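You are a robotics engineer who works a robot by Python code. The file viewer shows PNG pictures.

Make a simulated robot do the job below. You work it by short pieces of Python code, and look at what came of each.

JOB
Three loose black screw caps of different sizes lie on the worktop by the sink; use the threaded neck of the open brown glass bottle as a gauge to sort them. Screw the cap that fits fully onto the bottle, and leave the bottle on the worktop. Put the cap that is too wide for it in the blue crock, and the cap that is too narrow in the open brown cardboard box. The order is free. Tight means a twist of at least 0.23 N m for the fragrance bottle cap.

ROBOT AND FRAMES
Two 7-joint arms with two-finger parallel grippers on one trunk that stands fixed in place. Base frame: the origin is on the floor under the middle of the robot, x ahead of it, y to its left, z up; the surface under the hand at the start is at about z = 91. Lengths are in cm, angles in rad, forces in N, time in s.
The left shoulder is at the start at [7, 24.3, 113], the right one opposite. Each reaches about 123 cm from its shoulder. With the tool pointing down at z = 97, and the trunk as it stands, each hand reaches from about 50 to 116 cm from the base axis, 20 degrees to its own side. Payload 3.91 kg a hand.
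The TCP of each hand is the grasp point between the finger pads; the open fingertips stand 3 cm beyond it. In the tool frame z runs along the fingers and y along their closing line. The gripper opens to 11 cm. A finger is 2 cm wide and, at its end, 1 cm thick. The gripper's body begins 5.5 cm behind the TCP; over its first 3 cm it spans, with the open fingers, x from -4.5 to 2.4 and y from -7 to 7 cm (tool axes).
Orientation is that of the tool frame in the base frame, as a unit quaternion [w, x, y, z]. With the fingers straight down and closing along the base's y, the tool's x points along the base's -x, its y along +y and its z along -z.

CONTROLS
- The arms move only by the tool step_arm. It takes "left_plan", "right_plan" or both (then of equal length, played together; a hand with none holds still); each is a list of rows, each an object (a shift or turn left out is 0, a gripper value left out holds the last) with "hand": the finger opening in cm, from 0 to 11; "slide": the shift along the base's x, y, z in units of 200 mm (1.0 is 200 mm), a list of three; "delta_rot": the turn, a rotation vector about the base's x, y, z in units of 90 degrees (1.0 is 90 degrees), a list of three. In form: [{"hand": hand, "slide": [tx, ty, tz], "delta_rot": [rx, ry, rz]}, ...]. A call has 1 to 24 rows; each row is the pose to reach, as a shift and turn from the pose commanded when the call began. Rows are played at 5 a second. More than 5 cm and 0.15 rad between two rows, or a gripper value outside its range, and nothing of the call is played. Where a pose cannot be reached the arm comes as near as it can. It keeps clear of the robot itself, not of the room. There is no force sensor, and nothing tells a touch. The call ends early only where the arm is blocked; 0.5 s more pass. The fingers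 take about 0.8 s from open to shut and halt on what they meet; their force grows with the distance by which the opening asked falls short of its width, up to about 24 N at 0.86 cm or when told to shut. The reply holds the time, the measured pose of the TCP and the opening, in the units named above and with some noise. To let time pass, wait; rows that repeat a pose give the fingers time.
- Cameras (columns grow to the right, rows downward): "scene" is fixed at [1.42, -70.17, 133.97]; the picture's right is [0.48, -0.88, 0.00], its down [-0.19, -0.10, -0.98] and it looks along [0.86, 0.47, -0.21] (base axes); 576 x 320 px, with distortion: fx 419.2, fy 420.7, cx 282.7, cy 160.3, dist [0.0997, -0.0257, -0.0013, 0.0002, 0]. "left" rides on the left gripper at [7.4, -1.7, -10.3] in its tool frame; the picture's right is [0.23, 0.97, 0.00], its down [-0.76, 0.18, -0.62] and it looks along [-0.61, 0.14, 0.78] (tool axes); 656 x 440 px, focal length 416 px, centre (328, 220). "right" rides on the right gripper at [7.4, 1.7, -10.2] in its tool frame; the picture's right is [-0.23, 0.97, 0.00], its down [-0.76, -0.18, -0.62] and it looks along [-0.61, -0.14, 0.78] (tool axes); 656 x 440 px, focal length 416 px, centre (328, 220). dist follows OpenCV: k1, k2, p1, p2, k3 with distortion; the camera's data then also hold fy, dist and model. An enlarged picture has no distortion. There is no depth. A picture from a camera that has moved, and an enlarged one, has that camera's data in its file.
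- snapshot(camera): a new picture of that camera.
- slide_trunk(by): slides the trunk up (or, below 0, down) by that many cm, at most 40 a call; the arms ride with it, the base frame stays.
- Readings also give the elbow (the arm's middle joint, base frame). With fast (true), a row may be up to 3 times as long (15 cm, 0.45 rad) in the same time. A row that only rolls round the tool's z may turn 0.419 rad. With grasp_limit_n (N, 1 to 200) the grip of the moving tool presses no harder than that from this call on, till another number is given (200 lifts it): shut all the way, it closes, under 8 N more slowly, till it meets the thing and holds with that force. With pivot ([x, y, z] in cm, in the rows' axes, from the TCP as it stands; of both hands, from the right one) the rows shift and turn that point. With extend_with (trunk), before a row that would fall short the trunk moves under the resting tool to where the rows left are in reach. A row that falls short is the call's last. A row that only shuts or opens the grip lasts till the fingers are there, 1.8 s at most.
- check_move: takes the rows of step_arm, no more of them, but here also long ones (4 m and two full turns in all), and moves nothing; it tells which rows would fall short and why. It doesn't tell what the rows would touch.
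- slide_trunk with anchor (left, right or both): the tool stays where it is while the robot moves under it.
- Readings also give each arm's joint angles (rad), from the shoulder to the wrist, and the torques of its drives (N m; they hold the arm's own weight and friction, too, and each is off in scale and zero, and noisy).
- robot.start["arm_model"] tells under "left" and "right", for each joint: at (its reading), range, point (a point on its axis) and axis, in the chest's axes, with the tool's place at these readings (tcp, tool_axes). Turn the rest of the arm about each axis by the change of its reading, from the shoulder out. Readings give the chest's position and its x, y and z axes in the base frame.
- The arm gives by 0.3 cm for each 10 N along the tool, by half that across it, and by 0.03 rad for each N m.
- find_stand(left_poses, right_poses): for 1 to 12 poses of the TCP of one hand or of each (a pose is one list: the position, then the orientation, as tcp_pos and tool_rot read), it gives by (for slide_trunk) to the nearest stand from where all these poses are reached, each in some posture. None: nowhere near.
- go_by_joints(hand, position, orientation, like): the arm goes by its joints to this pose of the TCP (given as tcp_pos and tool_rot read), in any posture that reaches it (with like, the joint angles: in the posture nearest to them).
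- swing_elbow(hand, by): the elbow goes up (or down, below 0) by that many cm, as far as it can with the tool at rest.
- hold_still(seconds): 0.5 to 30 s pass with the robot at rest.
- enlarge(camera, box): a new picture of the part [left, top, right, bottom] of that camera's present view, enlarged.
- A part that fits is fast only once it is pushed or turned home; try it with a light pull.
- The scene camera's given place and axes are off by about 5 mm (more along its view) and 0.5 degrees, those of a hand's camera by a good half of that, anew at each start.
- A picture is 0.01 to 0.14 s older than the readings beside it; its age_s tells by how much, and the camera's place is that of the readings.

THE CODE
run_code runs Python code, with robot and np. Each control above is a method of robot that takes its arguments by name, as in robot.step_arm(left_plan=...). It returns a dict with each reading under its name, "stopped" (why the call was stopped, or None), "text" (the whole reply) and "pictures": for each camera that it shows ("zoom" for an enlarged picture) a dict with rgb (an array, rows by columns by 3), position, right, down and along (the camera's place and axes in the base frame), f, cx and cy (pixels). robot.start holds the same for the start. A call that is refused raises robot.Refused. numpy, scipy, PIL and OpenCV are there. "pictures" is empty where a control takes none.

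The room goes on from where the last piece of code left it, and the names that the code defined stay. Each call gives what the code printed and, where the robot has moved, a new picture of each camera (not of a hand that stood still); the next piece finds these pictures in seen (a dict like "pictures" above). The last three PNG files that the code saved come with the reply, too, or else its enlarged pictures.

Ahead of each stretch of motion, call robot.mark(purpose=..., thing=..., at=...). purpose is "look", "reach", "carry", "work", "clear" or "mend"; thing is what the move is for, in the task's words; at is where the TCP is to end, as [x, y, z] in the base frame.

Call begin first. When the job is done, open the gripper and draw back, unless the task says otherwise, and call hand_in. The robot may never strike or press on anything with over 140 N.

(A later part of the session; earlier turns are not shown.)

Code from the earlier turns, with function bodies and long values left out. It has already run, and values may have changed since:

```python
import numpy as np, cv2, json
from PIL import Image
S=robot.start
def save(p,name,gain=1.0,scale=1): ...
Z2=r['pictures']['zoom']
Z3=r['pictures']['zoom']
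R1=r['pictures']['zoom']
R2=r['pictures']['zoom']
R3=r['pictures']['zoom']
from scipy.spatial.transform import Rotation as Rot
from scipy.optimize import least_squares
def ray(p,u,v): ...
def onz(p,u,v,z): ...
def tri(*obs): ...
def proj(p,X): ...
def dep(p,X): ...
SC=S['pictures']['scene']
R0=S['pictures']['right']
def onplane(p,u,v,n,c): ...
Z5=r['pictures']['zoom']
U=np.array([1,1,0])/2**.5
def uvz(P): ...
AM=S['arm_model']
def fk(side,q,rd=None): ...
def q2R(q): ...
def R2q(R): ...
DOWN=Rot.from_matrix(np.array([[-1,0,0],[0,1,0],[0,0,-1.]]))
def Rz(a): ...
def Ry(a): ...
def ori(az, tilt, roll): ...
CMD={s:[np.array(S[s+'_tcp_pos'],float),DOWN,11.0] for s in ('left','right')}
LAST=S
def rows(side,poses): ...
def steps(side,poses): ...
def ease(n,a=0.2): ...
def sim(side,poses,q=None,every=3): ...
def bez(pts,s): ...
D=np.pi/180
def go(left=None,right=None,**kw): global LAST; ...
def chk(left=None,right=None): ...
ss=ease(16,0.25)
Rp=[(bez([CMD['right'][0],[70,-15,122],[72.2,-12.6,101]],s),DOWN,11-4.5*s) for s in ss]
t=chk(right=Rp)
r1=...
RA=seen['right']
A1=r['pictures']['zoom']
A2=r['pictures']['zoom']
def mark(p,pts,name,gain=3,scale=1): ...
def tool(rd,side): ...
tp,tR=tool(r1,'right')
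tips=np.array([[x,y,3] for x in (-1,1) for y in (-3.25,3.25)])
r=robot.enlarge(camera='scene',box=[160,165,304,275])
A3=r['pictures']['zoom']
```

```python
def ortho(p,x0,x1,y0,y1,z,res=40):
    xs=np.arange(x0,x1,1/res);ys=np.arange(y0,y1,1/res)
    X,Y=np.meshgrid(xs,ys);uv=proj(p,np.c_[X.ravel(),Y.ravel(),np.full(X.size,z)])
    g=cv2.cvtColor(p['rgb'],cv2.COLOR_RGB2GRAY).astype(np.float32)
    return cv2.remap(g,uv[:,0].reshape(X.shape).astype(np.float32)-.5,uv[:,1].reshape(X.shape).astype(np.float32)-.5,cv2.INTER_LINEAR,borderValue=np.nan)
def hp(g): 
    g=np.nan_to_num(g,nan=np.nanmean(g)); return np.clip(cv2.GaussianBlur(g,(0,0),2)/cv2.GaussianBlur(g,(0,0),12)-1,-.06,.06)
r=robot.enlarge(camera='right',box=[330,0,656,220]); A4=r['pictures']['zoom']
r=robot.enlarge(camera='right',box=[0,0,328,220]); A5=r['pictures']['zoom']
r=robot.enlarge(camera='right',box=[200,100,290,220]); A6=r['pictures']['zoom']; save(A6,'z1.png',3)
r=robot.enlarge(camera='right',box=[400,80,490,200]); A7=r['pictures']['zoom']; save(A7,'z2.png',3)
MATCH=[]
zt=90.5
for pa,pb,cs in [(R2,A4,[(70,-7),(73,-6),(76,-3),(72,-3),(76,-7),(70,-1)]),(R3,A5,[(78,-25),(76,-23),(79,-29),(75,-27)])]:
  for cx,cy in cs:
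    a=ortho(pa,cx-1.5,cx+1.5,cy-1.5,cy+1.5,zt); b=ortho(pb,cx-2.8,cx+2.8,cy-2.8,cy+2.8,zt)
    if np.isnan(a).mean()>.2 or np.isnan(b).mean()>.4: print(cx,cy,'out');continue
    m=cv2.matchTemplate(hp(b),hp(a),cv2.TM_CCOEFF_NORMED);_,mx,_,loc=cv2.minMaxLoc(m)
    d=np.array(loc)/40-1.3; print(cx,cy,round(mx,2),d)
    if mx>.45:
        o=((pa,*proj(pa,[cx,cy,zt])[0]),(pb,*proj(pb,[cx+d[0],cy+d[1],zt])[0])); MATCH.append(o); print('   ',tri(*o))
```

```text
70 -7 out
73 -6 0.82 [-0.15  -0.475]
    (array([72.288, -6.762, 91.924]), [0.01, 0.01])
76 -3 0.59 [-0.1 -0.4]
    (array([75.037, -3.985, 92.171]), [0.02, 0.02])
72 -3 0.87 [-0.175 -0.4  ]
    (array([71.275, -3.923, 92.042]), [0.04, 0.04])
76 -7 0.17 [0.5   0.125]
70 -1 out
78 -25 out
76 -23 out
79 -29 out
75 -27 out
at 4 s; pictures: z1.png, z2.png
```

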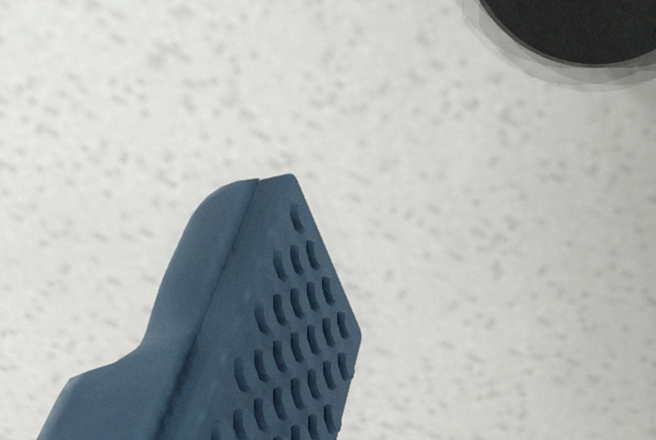

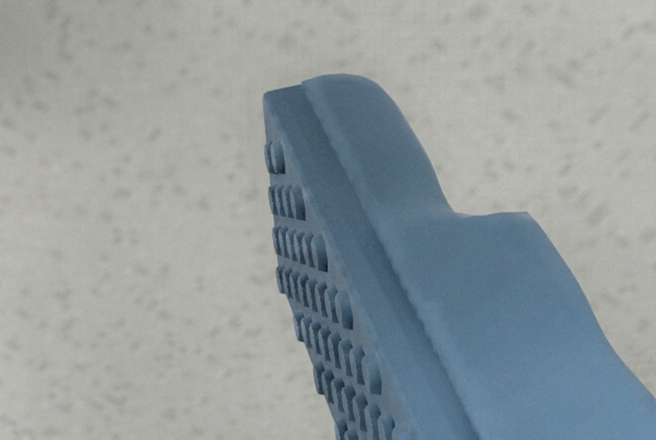

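```python
def match(pa,pb,cs,zt,h=1.0,sr=1.0,thr=.6):
    out=[]
    for cx,cy in cs:
        a=ortho(pa,cx-h,cx+h,cy-h,cy+h,zt); b=ortho(pb,cx-h-sr,cx+h+sr,cy-h-sr,cy+h+sr,zt)
        if np.isnan(a).mean()>.02 or np.isnan(b).mean()>.3: continue
        if np.nanstd(a)/np.nanmean(a)>.08: continue
        m=cv2.matchTemplate(hp(b),hp(a),cv2.TM_CCOEFF_NORMED);_,mx,_,(i,j)=cv2.minMaxLoc(m)
        if mx<thr or not(0<i<m.shape[1]-1 and 0<j<m.shape[0]-1): continue
        di=(m[j,i-1]-m[j,i+1])/2/(m[j,i-1]-2*m[j,i]+m[j,i+1]);dj=(m[j-1,i]-m[j+1,i])/2/(m[j-1,i]-2*m[j,i]+m[j+1,i])
        d=np.array([i+di,j+dj])/40-sr
        out.append(((pa,*proj(pa,[cx,cy,zt])[0]),(pb,*proj(pb,[cx+d[0],cy+d[1],zt])[0])))
    return out
r=robot.enlarge(camera='right',box=[0,110,328,330]); A8=r['pictures']['zoom']
r=robot.enlarge(camera='right',box=[220,110,480,284]); A9=r['pictures']['zoom']; 
grid=[(x,y) for x in np.arange(66,92,1.5) for y in np.arange(-34,6,1.5)]
MATCH=[]
for pa in (R2,R3):
    for pb in (A4,A5,A8,A9):
        m=match(pa,pb,grid,91.2); print(len(m)); MATCH+=m
r=robot.enlarge(camera='right',box=[295,230,370,295]); A10=r['pictures']['zoom']; save(A10,'z1.png',3)
r=robot.enlarge(camera='right',box=[510,165,640,255]); A11=r['pictures']['zoom']; save(A11,'z2.png',4)
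r=robot.enlarge(camera='scene',box=[180,200,276,254]); A12=r['pictures']['zoom']; save(A12,'z3.png',2,2)
```

```text
24
2
0
0
0
0
16
2
at 4 s; pictures: z1.png, z2.png, z3.png
```

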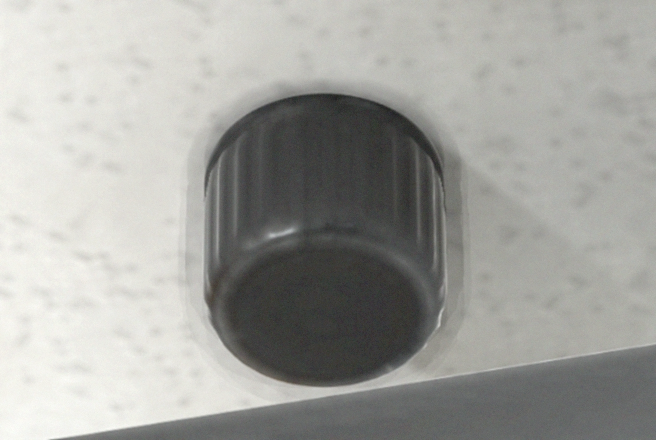

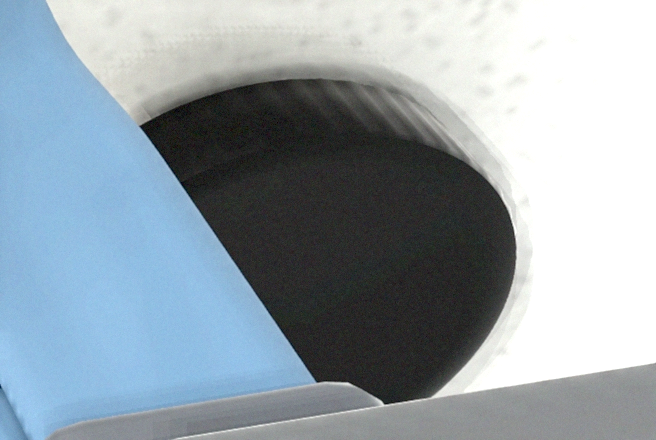

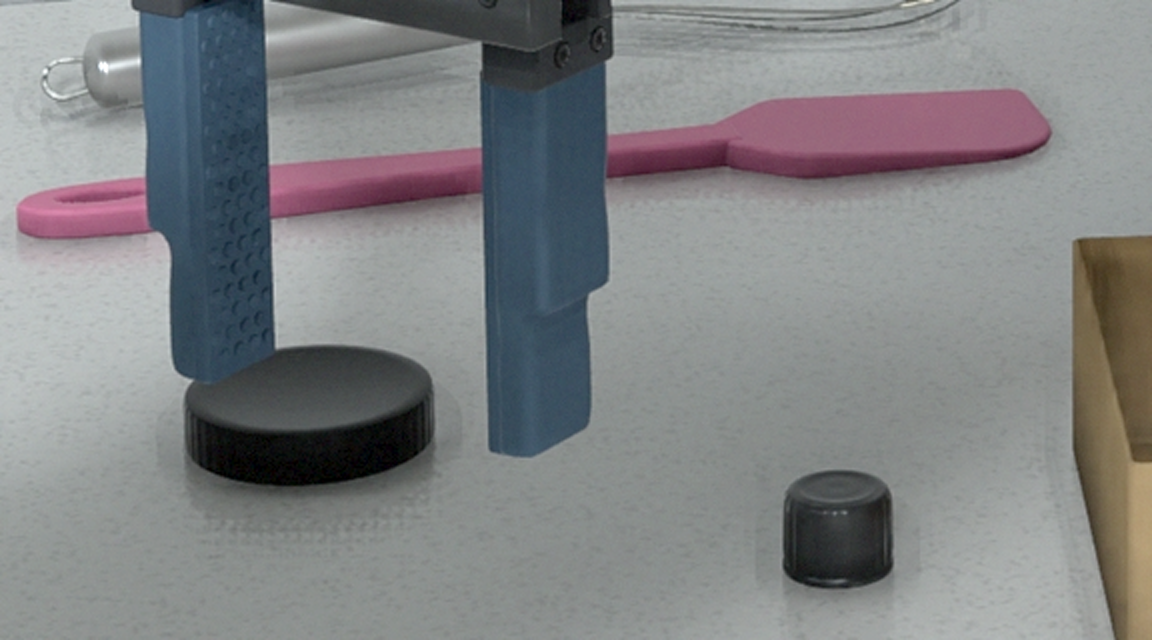

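```python
def corr(p,d,ex=None):
    Rm=np.c_[p['right'],p['down'],p['along']]; u,_,vt=np.linalg.svd(Rm); Rm=u@vt
    q=dict(p); q['position']=p['position']+Rm@d[:3]; R_=Rm@Rot.from_rotvec(d[3:]).as_matrix()
    if ex is not None: q['position']=q['position']+ex[:3]; R_=Rot.from_rotvec(ex[3:]).as_matrix()@R_
    q['right'],q['down'],q['along']=R_.T; return q
NOM={'right':dict(position=np.array([7.4,1.7,-10.2]))}
def intool(p,rd,side):
    tp,tR=tool(rd,side); q=dict(p); q['position']=tR.inv().apply(p['position']-tp)
    for k in ('right','down','along'): q[k]=tR.inv().apply(p[k])
    return q
for p,rd in ((R0,S),(RA,r1)):
    q=intool(p,rd,'right'); print(q['position'],q['right'],q['down'],q['along'])
def keyof(p): return tuple(np.round(p['position'],2))
SK=keyof(SC)
PTS={'mouth':[(Z3,290,47),(R1,306,389)],'mid':[(Z2,213.5,217),(A1,317.5,246.5),(R2,219.5,114.5)],'small':[(Z2,399,131),(A10,322,316)],
 'b1':[(A3,824/2,431/2),(R3,350,93)],'b2':[(A3,1091/2,421/2),(R3,173,230)],'b3':[(A3,1035/2,313/2),(R3,331,351)],'b4':[(A3,797/2,322/2),(R3,508,232)]}
TPTS={'b5':[(A3,825/2,546/2),(R3,323,35)],'b6':[(A3,1089/2,534/2),(R3,157,170)]}
TIP=[(A6,r1,292,174,1,-1),(A6,r1,361,333,-1,-1),(A7,r1,263,93,1,1),(R2,S,24,119,1,1),(R2,S,21,329,-1,1),(R0,S,178,162,1,-1),(R0,S,198,199,-1,-1),
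     (A12,r1,216/2,381/2,1,1),(A12,r1,274/2,353/2,-1,1),(A12,r1,490/2,451/2,1,-1)]
def BA():
    keys=sorted({keyof(o[0]) for L in list(PTS.values())+list(TPTS.values())+MATCH for o in L}-{SK})
    T=list(TPTS.values())+MATCH
    x0=np.r_[np.zeros(12),91,0,1,3,np.zeros(6*len(keys)),np.ravel([tri(*o)[0] for o in PTS.values()]),np.ravel([onz(*o[-1],91)[:2] for o in T])]
    def f(x):
        dr,ds=x[:6],x[6:12]; zt,dw,hw,tz=x[12:16]; k=16
        ex={kk:x[k+6*i:k+6*i+6] for i,kk in enumerate(keys)}; k+=6*len(keys)
        cache={}
        def C(p):
            if id(p) not in cache: cache[id(p)]=corr(p,ds) if keyof(p)==SK else corr(p,dr,ex.get(keyof(p)))
            return cache[id(p)]
        res=[dr[:3]/.2,dr[3:]/.004,ds[:3]/.5,ds[3:]/.007,[dw/.1,(hw-1)/.05,(tz-3)/.05]]+[e/np.r_[.04,.04,.04,.001,.001,.001] for e in ex.values()]
        def ob(p,u,v,X,s): c=C(p); return (proj(c,X)[0]-[u,v])/c['f']*dep(c,X)/s
        for o in PTS.values():
            X=x[k:k+3];k+=3
            res+=[ob(*a,X,.06) for a in o]
        for i,o in enumerate(T):
            X=np.r_[x[k:k+2],zt];k+=2
            res+=[ob(*a,X,.1 if i<len(TPTS) else .015) for a in o]
        for p,rd,u,v,sx,sy in TIP:
            tp,tR=tool(rd,'right'); X=tp+tR.apply([sx*hw,sy*(rd['right_grip_width']/2+dw),tz])
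            res.append(ob(p,u,v,X,.08))
        return np.concatenate(res)
    s=least_squares(f,x0,loss='soft_l1',x_scale='jac',max_nfev=25); x=s.x
    sd=np.sqrt(np.diag(np.linalg.inv(s.jac.T@s.jac)))
    print('cost',s.cost,'right',x[:6],'scene',x[6:12],'zt,dw,hw,tz',x[12:16],sd[12:16])
    k=16+6*len(keys)
    for nm in PTS: print(nm,x[k:k+3],sd[k:k+3]);k+=3
    print('tip res',s.fun[-2*len(TIP):].round(1))
    return x[:6],x[6:12],x[12]
DR,DS,ZT=BA()
```

```text
[  7.31   1.77 -10.29] [-0.227  0.974 -0.001] [-0.761 -0.178 -0.623] [-0.607 -0.141  0.782]
[  7.4     1.85  -10.205] [-0.228  0.974  0.001] [-0.763 -0.178 -0.622] [-0.606 -0.142  0.783]
cost 12.018921314658936 right [-0.246  0.109  0.421  0.001 -0.004  0.002] scene [ 0.002 -0.336 -0.336  0.006 -0.001 -0.002] zt,dw,hw,tz [91.008  0.064  0.94   2.998] [0.123 0.043 0.038 0.05 ]
mouth [ 74.784 -48.085 102.36 ] [0.172 0.083 0.214]
mid [ 71.563 -13.203  92.674] [0.094 0.06  0.113]
small [ 83.674 -15.362  92.832] [0.122 0.069 0.129]
b1 [ 81.351 -23.875  95.946] [0.172 0.1   0.156]
b2 [ 87.718 -32.622  95.834] [0.184 0.083 0.189]
b3 [ 97.997 -25.248  95.901] [0.25  0.115 0.226]
b4 [ 91.585 -16.452  95.945] [0.202 0.123 0.19 ]
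tip res [ 0.1  0.7 -0.1  0.6 -0.4  0.8  0.  -0.5 -0.  -0.9 -0.4 -1.5  0.6  0.5 -0.6  0.7  0.6 -0.   0.1 -0.4]
at 4 s; pictures: none, as the robot has not moved
```

```python
def line(side,target,n,g=None,R=None,a=.3):
    p0,R0_,g0=CMD[side]; g=g0 if g is None else g; R=R0_ if R is None else R
    rv=(R*R0_.inv()).as_rotvec()
    return [(p0+(np.array(target)-p0)*s,Rot.from_rotvec(rv*s)*R0_,g0+(g-g0)*s) for s in ease(n,a)]
def bias(side): return np.array(LAST[side+'_tcp_pos'])-CMD[side][0]
tgt=np.array([71.56,-13.2,94.3])-np.array([-0.04,-0.02,0.24])
r2=go(right=line('right',tgt,6,g=5.0))
r=robot.enlarge(camera='right',box=[220,70,440,230]); B1=r['pictures']['zoom']
def circ(c,rad,n=48): t=np.linspace(0,2*np.pi,n,endpoint=False); return np.c_[c[0]+rad*np.cos(t),c[1]+rad*np.sin(t),c[2]+0*t]
tp,tR=tool(r2,'right')
mark(corr(B1,DR),np.r_[circ([tp[0],tp[1],92.6],1.6),circ([tp[0],tp[1],91],1.6)],'z1.png',4,2)
r=robot.enlarge(camera='scene',box=[170,225,266,279]); B2=r['pictures']['zoom']; save(B2,'z2.png',2,2)
```

```text
right pos [71.48, -13.08, 94.19] err [-0.12  0.1   0.13] rot err [0.    0.002 0.   ] w 5.03 
  q [-1.005, 2.553, 0.873, 1.957, -1.239, 1.087, -2.019] tq [54.92, 3.45, 11.62, -5.14, -0.14, 0.34, -0.01] elbow [47.68, -52.0, 136.17]
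at 6 s; pictures: scene, right, z1.png, z2.png
```

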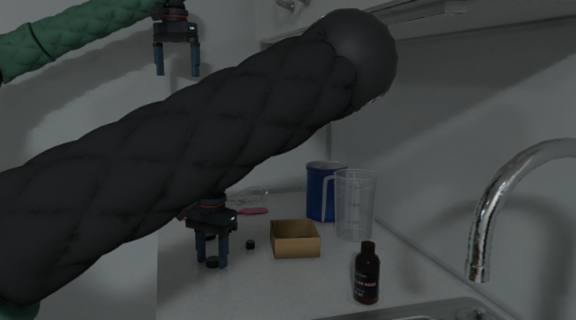

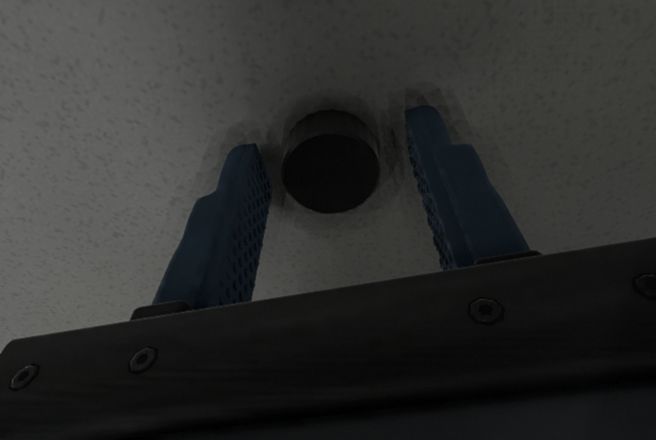

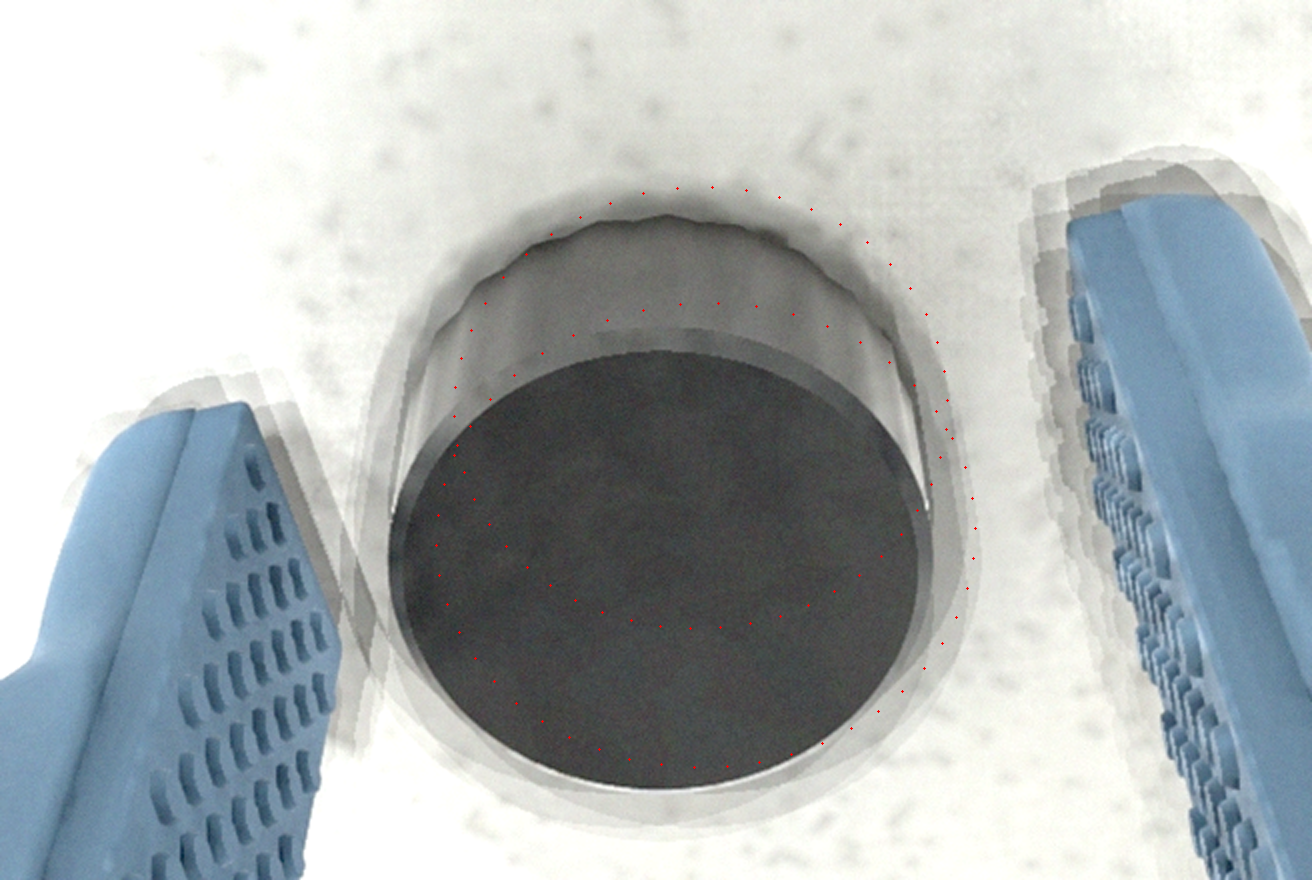

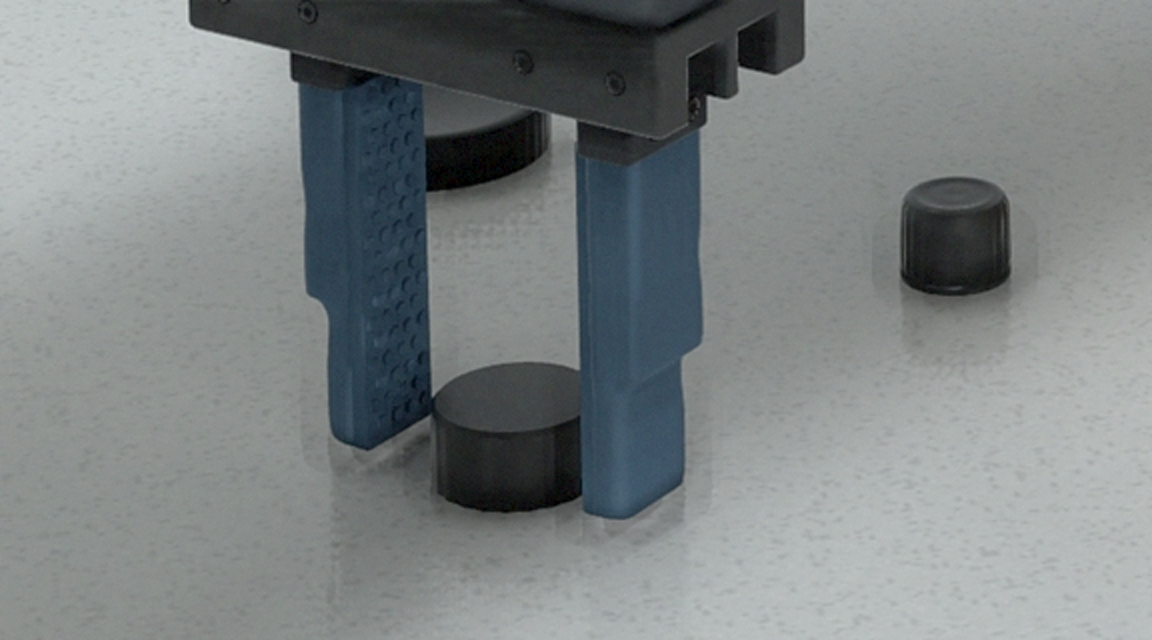

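```python
p=CMD['right'][0]+[0.08,-0.18,0]
r3=go(right=[(p,DOWN,0.0),(p,DOWN,0.0),(p,DOWN,0.0),(p,DOWN,0.0),(p,DOWN,0.0)])
r=robot.enlarge(camera='right',box=[220,70,440,230]); B3=r['pictures']['zoom']
tp,tR=tool(r3,'right')
mark(corr(B3,DR),np.r_[circ([tp[0],tp[1],92.6],1.6),circ([tp[0],tp[1],91],1.6)],'z1.png',4,2)
SCc=corr(SC,DS)
print('cab far',[uvz(onplane(corr(Z5,DS),u/2,v/2,U,93.5)) for u,v in [(60,150),(100,162),(304,155)]])
print('front',[uvz(onz(corr(Z5,DS),u/2,v/2,142)) for u,v in [(210,108),(600,0),(900,2),(1150,15)]])
def cabdist(P):
    u,v,z=uvz(P); return np.linalg.norm([max(0,-10-u),max(0,76-v),max(0,140-z)])
def simc(side,poses,q=None):
    q=np.array(LAST[side+'_joint angles'] if q is None else q,float); rg=np.array(AM[side]['range'])
    off=np.array(LAST[side+'_tcp_pos'])-fk(side,LAST[side+'_joint angles'],LAST)[0]; out=[]
    for k,(p,R,g) in enumerate(poses):
        for it in range(30):
            t,Rm,pts,ax=fk(side,q,LAST)
            e=np.r_[(np.array(p)-off-t)/100,(R*Rot.from_matrix(Rm).inv()).as_rotvec()*.3]
            J=np.vstack([np.cross(ax,t-pts).T/100,ax.T*.3])
            q=np.clip(q+J.T@np.linalg.solve(J@J.T+1e-4*np.eye(6),e),rg[:,0],rg[:,1])
        d=min(cabdist(pts[3]*(1-s)+pts[5]*s) for s in np.linspace(0,1,11))
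        sp=min(np.linalg.norm(pts[3]*(1-s)+pts[5]*s-np.array(c)) for s in np.linspace(0,1,11) for c in [(50.5,-67.9,111),(50.5,-67.9,120),(53,-70.6,125),(58,-75,127)])
        out.append(q.copy())
        if k%2==1 or k==len(poses)-1: print(k,np.array(p).round(1),q.round(2),'elbow',pts[3].round(0),'cab',round(d,1),'tap',round(sp,1),'err',round(np.linalg.norm(e)*100,2))
    return out
p0=CMD['right'][0]
Rp=[(bez([p0,p0+[0,0,14],[74,-30,111],[74.8,-48.1,109.5]],s),DOWN,0) for s in ease(16,.25)]
_=simc('right',Rp)
```

```text
right pos [71.49, -13.25, 94.17] err [-0.19  0.11  0.11] rot err [-0.006  0.002  0.   ] w 3.18 
  q [-1.002, 2.555, 0.869, 1.957, -1.241, 1.091, -2.019] tq [55.84, 4.54, 11.3, -4.29, -0.12, 0.41, 0.29] elbow [47.42, -51.82, 136.05]
cab far [array([ 93.5  ,  85.061, 143.212]), array([ 93.5  ,  88.919, 142.192]), array([ 93.5  , 109.53 , 143.183])]
front [array([ 34.882,  79.51 , 142.   ]), array([ -4.516,  78.814, 142.   ]), array([ -6.867,  88.126, 142.   ]), array([ -6.984,  98.159, 142.   ])]
1 [ 71.7 -13.4  95.8] [-0.99  2.55  0.88  1.95 -1.21  1.11 -2.04] elbow [ 47. -52. 136.] cab 6.8 tap 22.5 err 0.0
3 [ 71.9 -14.7 100.2] [-0.94  2.52  0.9   1.94 -1.17  1.17 -2.08] elbow [ 45. -53. 138.] cab 6.5 tap 22.9 err 0.0
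5 [ 72.3 -18.3 104.6] [-0.88  2.45  0.91  1.93 -1.13  1.24 -2.15] elbow [ 42. -56. 139.] cab 6.4 tap 22.6 err 0.0
7 [ 72.9 -23.9 107.6] [-0.84  2.37  0.89  1.9  -1.12  1.31 -2.24] elbow [ 39. -60. 138.] cab 6.9 tap 21.8 err 0.0
9 [ 73.6 -31.  109.3] [-0.8   2.28  0.87  1.87 -1.14  1.38 -2.35] elbow [ 36. -63. 137.] cab 7.0 tap 19.9 err 0.0
11 [ 74.3 -39.2 109.8] [-0.77  2.18  0.84  1.82 -1.17  1.43 -2.48] elbow [ 32. -67. 135.] cab 7.4 tap 16.9 err 0.0
13 [ 74.7 -45.8 109.7] [-0.76  2.11  0.81  1.76 -1.2   1.47 -2.58] elbow [ 30. -69. 133.] cab 8.5 tap 13.9 err 0.0
15 [ 74.8 -48.1 109.5] [-0.76  2.09  0.8   1.74 -1.21  1.48 -2.62] elbow [ 29. -70. 132.] cab 9.0 tap 12.8 err 0.0
at 7 s; pictures: scene, right, z1.png
```

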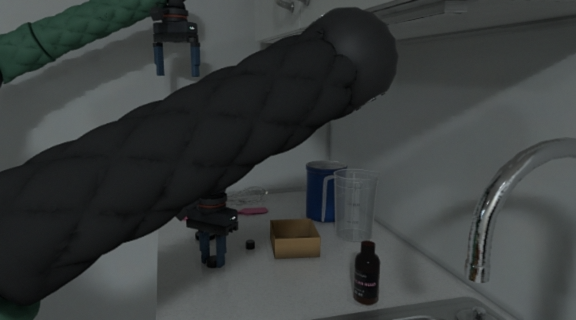

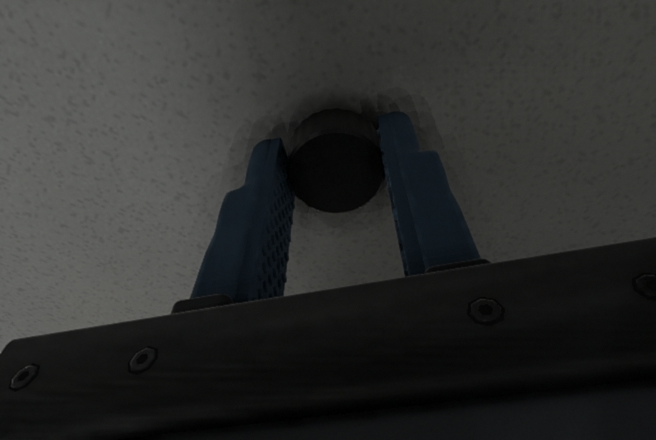

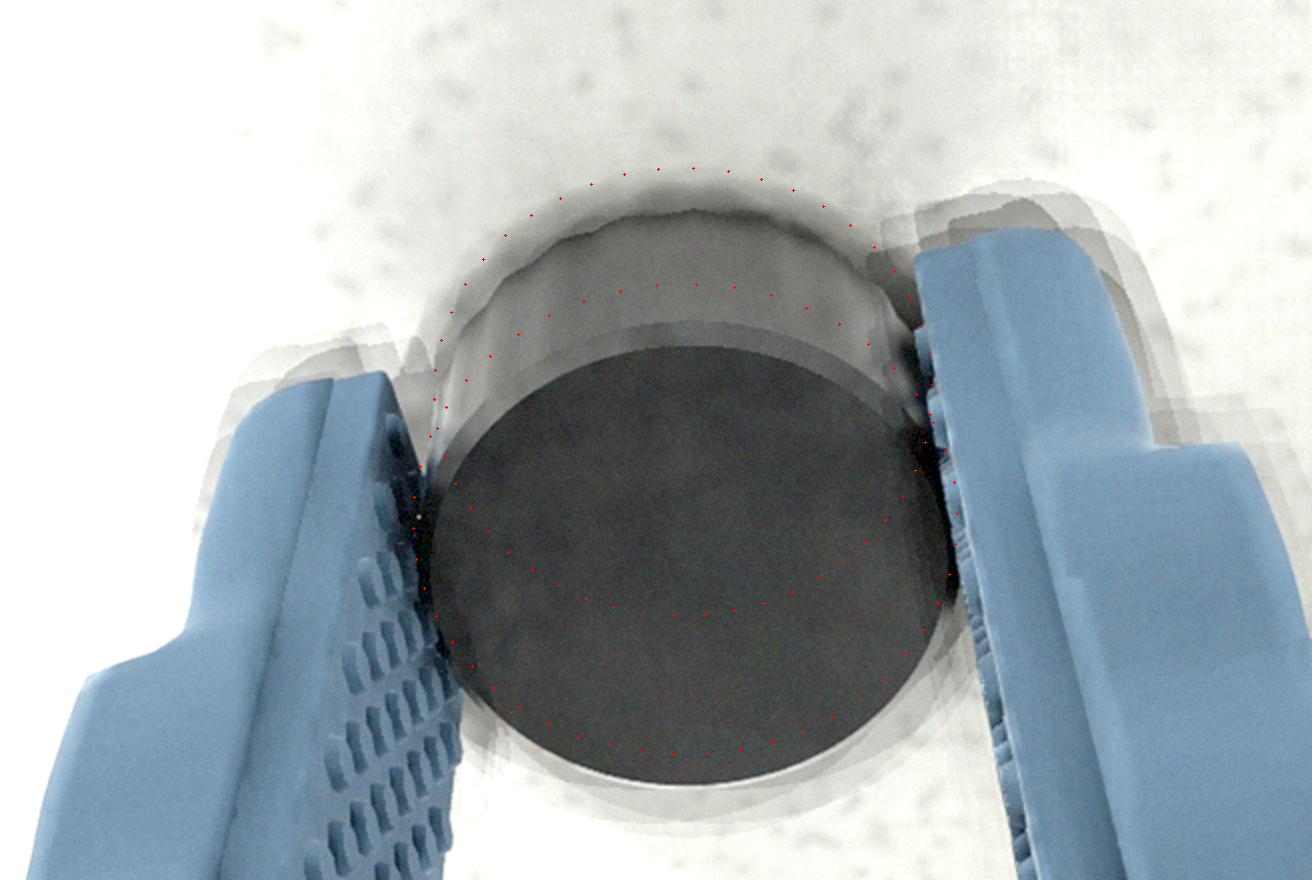

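```python
def ik(side,p,R,q0,it=200):
    q=np.array(q0,float); rg=np.array(AM[side]['range'])
    for i in range(it):
        t,Rm,pts,ax=fk(side,q,LAST)
        e=np.r_[(np.array(p)-t)/100,(R*Rot.from_matrix(Rm).inv()).as_rotvec()*.3]
        J=np.vstack([np.cross(ax,t-pts).T/100,ax.T*.3])
        dq=J.T@np.linalg.solve(J@J.T+1e-4*np.eye(6),e); dq*=min(1,.2/np.abs(dq).max()) if np.abs(dq).max()>0 else 1
        q=np.clip(q+dq,rg[:,0],rg[:,1])
    return q,pts,np.linalg.norm(e)*100
BOT=np.array([74.8,-48.1,95.5])
for az in (-50,-65,-80,-95):
    Rh=ori(az*D,78*D,np.pi); zh=Rh.apply([0,0,1])
    for back in (11,1):
      for q0 in ([1.9,.2,-1.8,1.4,.2,-.6,-.9],[1.9,.2,-1.8,1.4,-2,.6,1.5]):
        q,pts,e=ik('left',BOT-zh*back,Rh,q0); print(az,back,q.round(2),pts[3].round(0),pts[5].round(0),round(e,2))
```

```text
-50 11 [ 1.83 -0.05 -2.02  1.8   0.02 -0.86 -1.09] [ 60.  19. 125.] [ 56. -26. 102.] 0.0
-50 11 [ 1.09  0.04 -1.33  1.8  -2.86  0.91  0.99] [56. 23. 89.] [ 56. -26. 102.] 5.91
-50 1 [ 1.77 -0.17 -2.03  1.52  0.01 -0.72 -1.09] [ 59.  12. 122.] [ 62. -33. 100.] 0.0
-50 1 [ 1.13 -0.09 -1.35  1.52 -2.86  0.77  1.  ] [56. 16. 91.] [ 62. -33. 100.] 5.8
-65 11 [ 1.76  0.06 -1.98  1.74 -0.22 -0.5  -1.07] [ 61.  24. 122.] [ 62. -21. 102.] 0.0
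-65 11 [ 1.35  0.14 -1.55  1.74 -2.86  0.52  1.11] [ 60.  28. 101.] [ 62. -22. 102.] 0.0
-65 1 [ 1.7  -0.1  -1.97  1.48 -0.23 -0.41 -1.05] [ 60.  16. 118.] [ 67. -30. 100.] 0.0
-65 1 [ 1.36 -0.03 -1.57  1.48 -2.86  0.42  1.12] [ 60.  19. 101.] [ 67. -30. 100.] 0.0
-80 11 [ 1.61  0.14 -1.83  1.62 -0.47 -0.09 -1.06] [ 61.  29. 114.] [ 70. -19. 102.] 0.0
-80 11 [ 1.55  0.16 -1.76  1.62 -2.86  0.08  1.28] [ 61.  29. 111.] [ 70. -19. 102.] 0.0
-80 1 [ 1.56 -0.04 -1.8   1.4  -0.49 -0.04 -1.05] [ 61.  19. 111.] [ 71. -29. 100.] 0.0
-80 1 [ 1.53 -0.03 -1.77  1.4  -2.86  0.04  1.29] [ 61.  19. 110.] [ 71. -29. 100.] 0.0
-95 11 [ 1.43  0.14 -1.59  1.44 -0.58  0.38 -1.18] [ 61.  28. 105.] [ 77. -19. 102.] 0.0
-95 11 [ 1.71  0.08 -1.98  1.44 -2.57 -0.38  1.1 ] [ 61.  25. 119.] [ 77. -19. 102.] 0.0
-95 1 [ 1.39 -0.04 -1.58  1.27 -0.61  0.37 -1.18] [ 60.  19. 103.] [ 77. -29. 100.] 0.0
-95 1 [ 1.65 -0.09 -1.95  1.27 -2.62 -0.36  1.15] [ 61.  16. 116.] [ 77. -29. 100.] 0.0
at 7 s; pictures: none, as the robot has not moved
```

```python
RHL=ori(-50*D,78*D,np.pi); zh=RHL.apply([0,0,1])
preL=BOT-zh*10.5+[0,0,1.0]
qL,pts,e=ik('left',preL,RHL,[1.83,-.05,-2.02,1.8,.02,-.86,-1.09]); print(preL,qL)
qa=np.array(LAST['left_joint angles'])
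for s in np.linspace(0,1,11):
    t,Rm,pts,_=fk('left',qa+(qL-qa)*s,LAST); print(round(s,1),t.round(1),Rm[:,2].round(2),pts[3].round(0),pts[5].round(0))
OFFC=np.array([0.22,0,0])
p0=CMD['right'][0]
hov=np.array([74.8,-48.1,110.3])-OFFC
Rp=[(bez([p0,p0+[0,0,13],[73.5,-31,112],hov],s),DOWN,0) for s in ease(16,.25)]
t=chk(right=Rp)
if 'every row is in reach' in t:
    robot.mark(purpose='carry',thing='middle-sized cap',at=[float(x) for x in hov])
    r4=go(right=Rp)
    r=robot.enlarge(camera='right',box=[220,50,440,230]); C1=r['pictures']['zoom']; save(C1,'z1.png',3,2)
```

```text
[ 68.198 -40.232  98.683] [ 1.843 -0.051 -2.016  1.787  0.03  -0.845 -1.095]
0.0 [ 86.3   9.9 136.4] [ 0.01 -0.   -1.  ] [ 55.  42. 133.] [ 86.  10. 155.]
0.1 [ 85.9  -0.7 132.2] [ 0.04 -0.21 -0.98] [ 56.  39. 132.] [ 85.   3. 151.]
0.2 [ 84.  -10.7 128.5] [ 0.02 -0.42 -0.91] [ 56.  37. 132.] [ 84.  -3. 146.]
0.3 [ 81.1 -19.7 125.4] [-0.02 -0.61 -0.79] [ 57.  35. 131.] [ 82.  -8. 140.]
0.4 [ 77.8 -27.3 122.7] [-0.06 -0.76 -0.65] [ 58.  32. 131.] [ 79. -13. 135.]
0.5 [ 74.8 -33.5 120.1] [-0.06 -0.87 -0.49] [ 58.  30. 130.] [ 76. -17. 129.]
0.6 [ 72.5 -38.1 117.3] [-0.   -0.94 -0.34] [ 59.  28. 129.] [ 73. -20. 124.]
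0.7 [ 70.8 -41.2 113.8] [ 0.11 -0.97 -0.23] [ 59.  25. 128.] [ 69. -23. 118.]
0.8 [ 69.8 -42.7 109.5] [ 0.27 -0.95 -0.17] [ 59.  23. 127.] [ 65. -25. 113.]
0.9 [ 69.1 -42.4 104.3] [ 0.45 -0.88 -0.17] [ 60.  21. 127.] [ 61. -26. 108.]
1.0 [ 68.2 -40.2  98.7] [ 0.63 -0.75 -0.21] [ 60.  18. 126.] [ 56. -26. 103.]
R (np.float64(4.153250408229348), 0.0)
every row is in reach
right pos [74.36, -47.95, 110.56] err [-0.22  0.15  0.26] rot err [-0.004  0.     0.   ] w 3.18 
  q [-0.74, 2.086, 0.808, 1.754, -1.213, 1.497, -2.606] tq [43.89, 16.54, 12.91, -6.01, -0.14, 0.3, 0.16] elbow [28.31, -70.16, 132.5]
at 12 s; pictures: scene, right, z1.png
```

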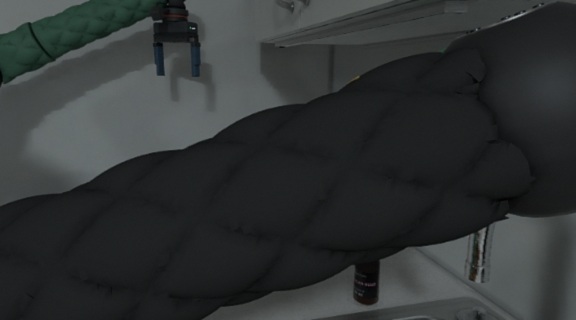

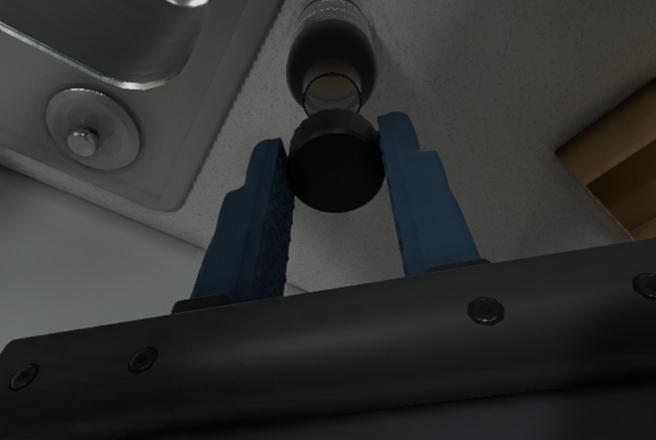

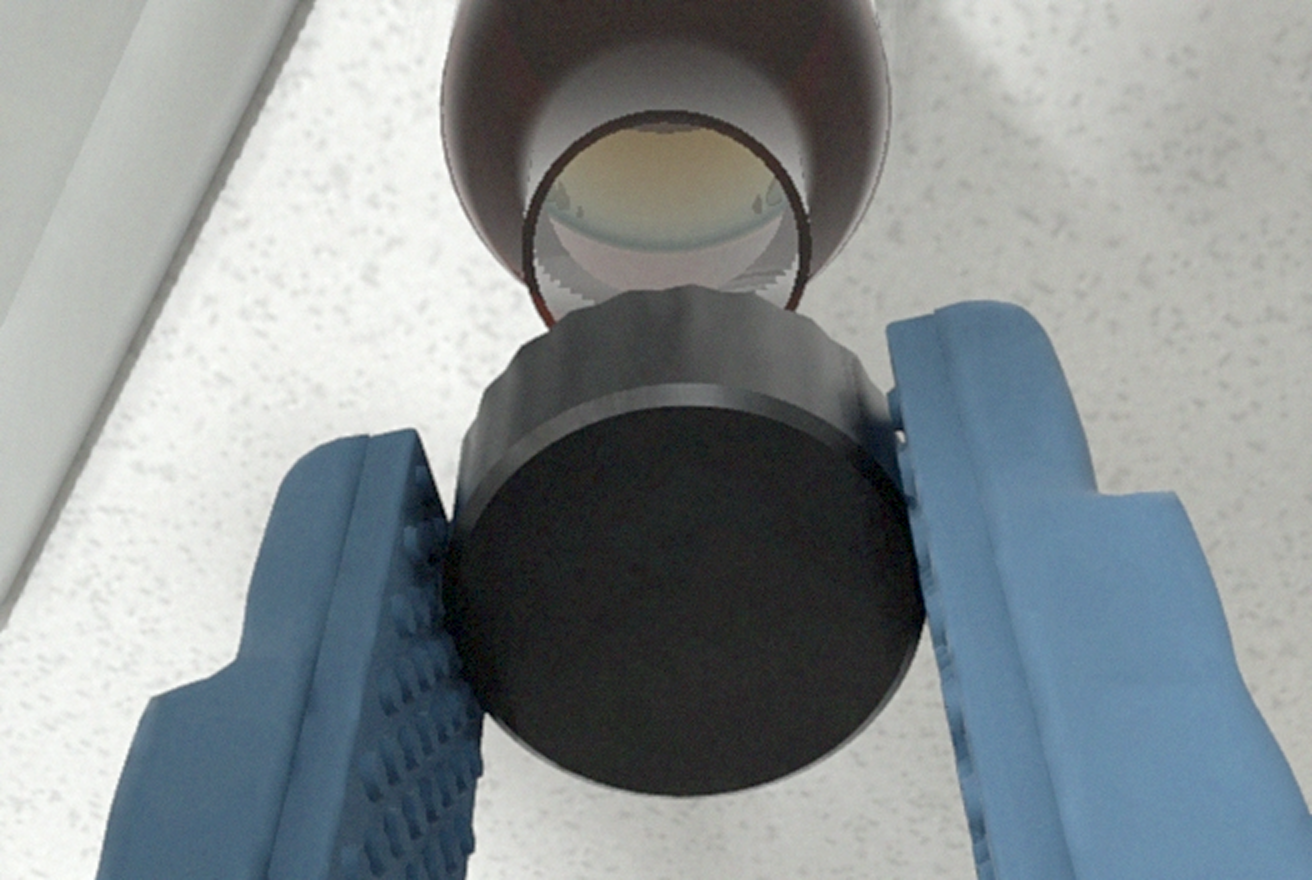

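```python
def fitc(p,uv,z=None,rad=None):
    uv=np.array(uv,float)
    def f(x):
        zz=z if z is not None else x[2]; rr=rad if rad is not None else x[2]
        P=np.array([onz(p,u,v,zz) for u,v in uv]); return np.hypot(P[:,0]-x[0],P[:,1]-x[1])-rr
    zz=z if z is not None else p['position'][2]-14
    P=np.array([onz(p,u,v,zz) for u,v in uv]).mean(0)
    s=least_squares(f,[P[0],P[1],1.5 if z is not None else zz]); return s.x,np.abs(s.fun).max()
mouthC1=np.array([(522,250),(535,192),(580,137),(665,109),(745,131),(795,185),(811,245),(799,300),(532,300),(547,325)])/2
for z in (102.0,102.36,102.7): print('mouth',z,fitc(corr(C1,DR),mouthC1,z=z))
mouthR1=[(249,388),(306,343),(363,388),(306,434),(265,357),(346,357),(265,420),(347,420)]
print('start view',fitc(corr(R1,DR),mouthR1,z=102.36))
r=robot.enlarge(camera='scene',box=[330,255,410,310]); C2=r['pictures']['zoom']; save(C2,'z1.png',2,2)
def handpts(t,Rm,w=11):
    P=[(x,y,z) for x in (-1,1) for y in (-w/2-1.2,-w/2,w/2,w/2+1.2) for z in (3,0,-3)]+[(x,y,z) for x in (-4.5,-1,2.4) for y in (-7,-3.5,0,3.5,7) for z in (-5.5,-8.5,-12)]+[(7.4,y,-10.3) for y in (-2,2)]+[(4*np.cos(a),4*np.sin(a),z) for a in np.arange(8)*np.pi/4 for z in (-15,-19,-23)]
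    return t+np.array(P)@Rm.T
from scipy.spatial.distance import cdist
tp,tR=tool(LAST,'right'); HR=handpts(tp,tR.as_matrix(),3.2)
for back,up in ((16,1),(19,1),(22,1)):
    preL=BOT-zh*back+[0,0,up]
    qL,pts,e=ik('left',preL,RHL,[1.83,-.05,-2.02,1.8,.02,-.86,-1.09])
    ds=[];zs=[]
    for s in np.linspace(0,1,21):
        t,Rm,pts,_=fk('left',qa+(qL-qa)*s,LAST); H=handpts(t,Rm); ds.append(cdist(H,HR).min()); zs.append(H[:,2].min())
    print(back,preL,qL.round(2),'min hand dist',min(ds),'min z',min(zs))
```

```text
mouth 102.0 (array([ 74.893, -48.271,   1.374]), np.float64(0.006314077290070941))
mouth 102.36 (array([ 74.747, -48.239,   1.348]), np.float64(0.0061921228763961444))
mouth 102.7 (array([ 74.609, -48.208,   1.323]), np.float64(0.0060769437089192024))
start view (array([ 74.817, -48.085,   1.342]), np.float64(0.032763174663643646))
16 [ 64.74  -36.111  99.827] [ 1.87  0.02 -2.01  1.93  0.03 -0.91 -1.09] min hand dist 1.144268053334087 min z 96.56835037657716
19 [ 62.854 -33.863 100.45 ] [ 1.89  0.05 -2.01  2.    0.03 -0.95 -1.09] min hand dist 0.36737778066771803 min z 97.19208544903042
22 [ 60.968 -31.615 101.074] [ 1.91  0.08 -2.01  2.07  0.03 -0.98 -1.09] min hand dist 1.4305085389746703 min z 97.81582052148372
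at 12 s; pictures: z1.png
```

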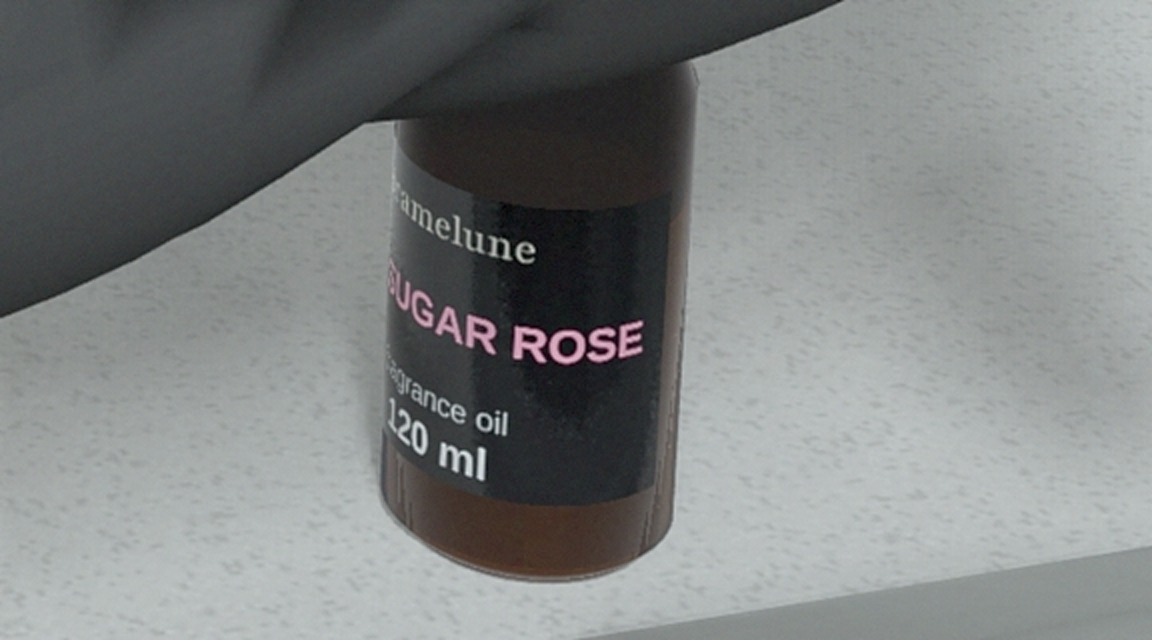

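```python
BOT=np.array([74.76,-48.2,95.6])
for via,az in (((62,-22,104),-55),((64,-20,104),-60),((62,-25,102),-60),((60,-25,102),-55),((66,-22,102),-65),((64,-24,101),-65)):
    Rv=ori(az*D,78*D,np.pi)
    qL,pts,e=ik('left',via,Rv,[1.83,-.05,-2.02,1.8,.02,-.86,-1.09])
    ds=[];zs=[]
    for s in np.linspace(0,1,41):
        t,Rm,pts,_=fk('left',qa+(qL-qa)*s,LAST); H=handpts(t,Rm); ds.append(cdist(H,HR).min()); zs.append(H[:,2].min())
    print(via,az,qL.round(2),'min hand dist',round(min(ds),1),'min z',round(min(zs),1))
# one flowing Cartesian path, orientation from the joint path
via=np.array([68.6,-40.8,97.8])
qL,pts,e=ik('left',via,RHL,[1.83,-.05,-2.02,1.8,.02,-.86,-1.09])
N=24
def mkpath(ss):
    out=[]
    for s in ss:
        w=min(1,s/0.8); q=qa+(qL-qa)*np.r_[s,s,s,s,w,w,w]; q[3]+=0.9*s*(1-s)*1.6; q[1]+=0.5*s*(1-s)
        t,Rm,pts,_=fk('left',q,LAST); out.append((t,Rot.from_matrix(Rm),11-2*s))
    return out
P=mkpath(np.linspace(0,1,31)[1:])
print(steps('left',P[:]))
for t,R,g in P[::2]: print(t.round(1),R.apply([0,0,1]).round(2),round(cdist(handpts(t,R.as_matrix()),HR).min(),1))
_=sim('left',P,every=2)
```

```text
(62, -22, 104) -55 [ 1.96  0.31 -2.04  2.19 -0.07 -0.81 -1.09] min hand dist 8.9 min z 100.7
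(64, -20, 104) -60 [ 1.94  0.38 -2.05  2.16 -0.16 -0.64 -1.08] min hand dist 12.1 min z 100.7
(62, -25, 102) -60 [ 1.91  0.27 -2.04  2.14 -0.14 -0.73 -1.08] min hand dist 7.6 min z 98.7
(60, -25, 102) -55 [ 1.92  0.23 -2.04  2.18 -0.07 -0.88 -1.09] min hand dist 6.4 min z 98.7
(66, -22, 102) -65 [ 1.87  0.37 -2.03  2.08 -0.27 -0.52 -1.05] min hand dist 12.0 min z 98.7
(64, -24, 101) -65 [ 1.86  0.32 -2.03  2.09 -0.25 -0.57 -1.06] min hand dist 10.0 min z 97.7
(np.float64(4.52798720401789), 0.14209188894304872)
[ 85.2   5.6 134.7] [ 0.04 -0.08 -1.  ] 41.1
[ 82.2  -2.2 131.2] [ 0.05 -0.25 -0.97] 32.4
[ 78.3  -9.3 128.1] [ 0.   -0.42 -0.91] 24.9
[ 73.9 -15.5 125.5] [-0.06 -0.58 -0.81] 18.7
[ 69.7 -20.7 123.6] [-0.13 -0.71 -0.69] 13.8
[ 66.1 -25.1 122.2] [-0.17 -0.82 -0.55] 10.5
[ 63.6 -28.6 121.1] [-0.16 -0.9  -0.4 ] 8.3
[ 62.5 -31.4 119.9] [-0.1  -0.96 -0.27] 6.6
[ 62.7 -33.6 118.3] [ 0.02 -0.99 -0.16] 5.2
[ 64.  -35.  116.2] [ 0.18 -0.98 -0.1 ] 4.1
[ 66.1 -35.6 113.4] [ 0.37 -0.93 -0.08] 4.6
[ 68.7 -35.3 110. ] [ 0.56 -0.82 -0.09] 7.9
[ 69.5 -35.8 106.4] [ 0.64 -0.76 -0.13] 6.9
[ 68.8 -37.7 102.8] [ 0.63 -0.76 -0.17] 7.9
[ 68.6 -39.7  99.4] [ 0.63 -0.75 -0.2 ] 10.3
1 [ 83.9   1.6 132.9] [ 1.89  0.39 -1.3   1.33 -1.31  1.85 -2.14] elbow [ 56.  42. 130.] wrist [ 82.   5. 152.] err 0.0
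3 [ 80.4  -5.8 129.6] [ 1.81  0.37 -1.24  1.44 -1.27  1.67 -2.01] elbow [ 57.  41. 126.] wrist [ 79.   1. 148.] err 0.0
5 [ 76.1 -12.5 126.7] [ 1.73  0.35 -1.19  1.55 -1.23  1.5  -1.87] elbow [ 58.  39. 122.] wrist [ 76.  -2. 144.] err 0.0
7 [ 71.7 -18.2 124.5] [ 1.65  0.32 -1.16  1.64 -1.22  1.32 -1.7 ] elbow [ 59.  38. 118.] wrist [ 72.  -5. 139.] err 0.0
9 [ 67.8 -23.  122.8] [ 1.57  0.29 -1.14  1.72 -1.22  1.14 -1.52] elbow [ 60.  37. 114.] wrist [ 70.  -8. 135.] err 0.0
11 [ 64.7 -26.9 121.6] [ 1.51  0.27 -1.14  1.78 -1.26  0.94 -1.31] elbow [ 60.  35. 111.] wrist [ 67. -10. 131.] err 0.0
13 [ 62.9 -30.1 120.5] [ 1.47  0.25 -1.17  1.83 -1.36  0.73 -1.03] elbow [ 60.  34. 109.] wrist [ 64. -12. 127.] err 0.0
15 [ 62.4 -32.6 119.2] [ 1.47  0.25 -1.25  1.87 -1.57  0.52 -0.64] elbow [ 60.  34. 108.] wrist [ 62. -14. 124.] err 0.0
17 [ 63.2 -34.4 117.3] [ 1.42  0.22 -1.27  1.9  -2.02  0.46 -0.04] elbow [ 60.  33. 106.] wrist [ 60. -15. 120.] err 0.0
19 [ 65.  -35.4 114.9] [ 1.21  0.14 -1.13  1.92 -2.4   0.64  0.31] elbow [58. 28. 95.] wrist [ 59. -17. 117.] err 0.0
21 [ 67.4 -35.6 111.8] [ 1.04  0.05 -1.04  1.92 -2.7   0.83  0.53] elbow [55. 24. 87.] wrist [ 57. -18. 114.] err 0.0
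23 [ 70.  -34.8 108.2] [ 0.91 -0.02 -0.98  1.91 -2.86  0.99  0.71] elbow [51. 20. 81.] wrist [ 56. -20. 111.] err 3.4
25 [ 69.1 -36.7 104.5] [ 0.91 -0.02 -1.04  1.89 -2.86  0.98  0.71] elbow [51. 20. 81.] wrist [ 56. -22. 108.] err 3.89
27 [ 68.6 -38.7 101. ] [ 0.92 -0.02 -1.11  1.85 -2.86  0.96  0.73] elbow [51. 20. 81.] wrist [ 55. -24. 105.] err 4.63
29 [ 68.6 -40.8  97.8] [ 0.96 -0.02 -1.19  1.8  -2.86  0.94  0.79] elbow [52. 20. 83.] wrist [ 55. -26. 103.] err 5.64
at 12 s; pictures: none, as the robot has not moved
```

```python
RHL=ori(-65*D,78*D,np.pi); zh=RHL.apply([0,0,1])
via=BOT-zh*26+[0,0,0.5]
qL,pts,e=ik('left',via,RHL,[1.86,.32,-2.03,2.09,-.25,-.57,-1.06]); print(via,qL,pts[3])
print(min(cdist(handpts(*fk('left',qa+(qL-qa)*s,LAST)[:2]),HR).min() for s in np.linspace(0,1,41)))
robot.mark(purpose='reach',thing='brown glass bottle',at=[float(x) for x in BOT-zh*0.8])
r5=robot.go_by_joints(hand='left',position=[float(x) for x in via],orientation=[float(x) for x in R2q(RHL)],like=[float(x) for x in qL]); LAST=r5
print(r5['text'])
CMD['left']=[via.copy(),RHL,11.0]
```

```text
[ 64.012 -25.151 101.506] [ 1.872  0.298 -2.024  2.076 -0.234 -0.578 -1.06 ] [ 57.953  36.903 126.886]
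9.128882369577408
t: 17.0
left_tcp_pos: [63.98, -25.15, 101.48]
left_tool_rot: [0.338, 0.655, -0.419, 0.53]
left_grip_width: 10.98
left_joint angles: [1.871, 0.309, -2.014, 2.098, -0.22, -0.588, -1.087]
left_joint torques: [59.22, 5.02, 14.37, -4.73, -0.86, -0.83, 0.41]
left_elbow: [57.97, 37.78, 127.19]
right_tcp_pos: [74.34, -47.96, 110.57]
right_tool_rot: [0.0, 0.0, 1.0, -0.002]
right_grip_width: 3.18
right_joint angles: [-0.744, 2.087, 0.808, 1.754, -1.213, 1.494, -2.606]
right_joint torques: [43.46, 15.94, 13.94, -5.26, -0.24, 0.32, 0.18]
right_elbow: [28.45, -69.69, 132.84]
trunk travel left (down, up): [-57.5, 36.5]
chest position: [0.99, -0.44, 112.95]
chest axes: [[1.0, 0.0, -0.0091], [0.0, 1.0, 0.0036], [0.0091, -0.0036, 1.0]]
at 17 s; pictures: scene, left
```

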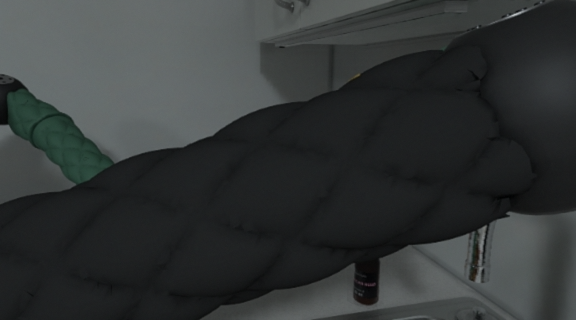

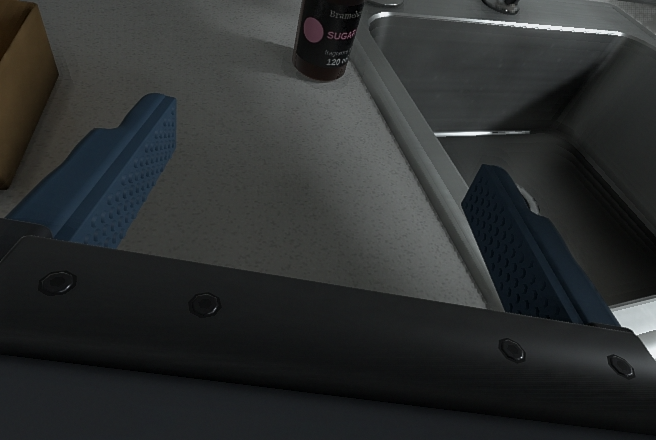

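```python
LV=seen['left']
r=robot.enlarge(camera='left',box=[260,0,400,95]); D1=r['pictures']['zoom']
mark(D1,np.r_[circ([74.75,-48.2,91],2.27),circ([74.75,-48.2,96],2.27)],'z1.png',3,1)
tgtL=BOT-zh*0.8
Lp=line('left',tgtL,11,g=7.0,a=.35)
print(min(cdist(handpts(p,R.as_matrix(),g),HR).min() for p,R,g in Lp), handpts(tgtL,RHL.as_matrix())[:,2].min())
t=chk(left=Lp)
print('bottom front',onz(LV,321,80,91))
```

```text
6.737970062308423 92.50817944884975
L (np.float64(3.536784934366104), 1.8410966031475736e-16)
every row is in reach
bottom front [ 73.348 -46.623  91.   ]
at 17 s; pictures: scene, z1.png
```

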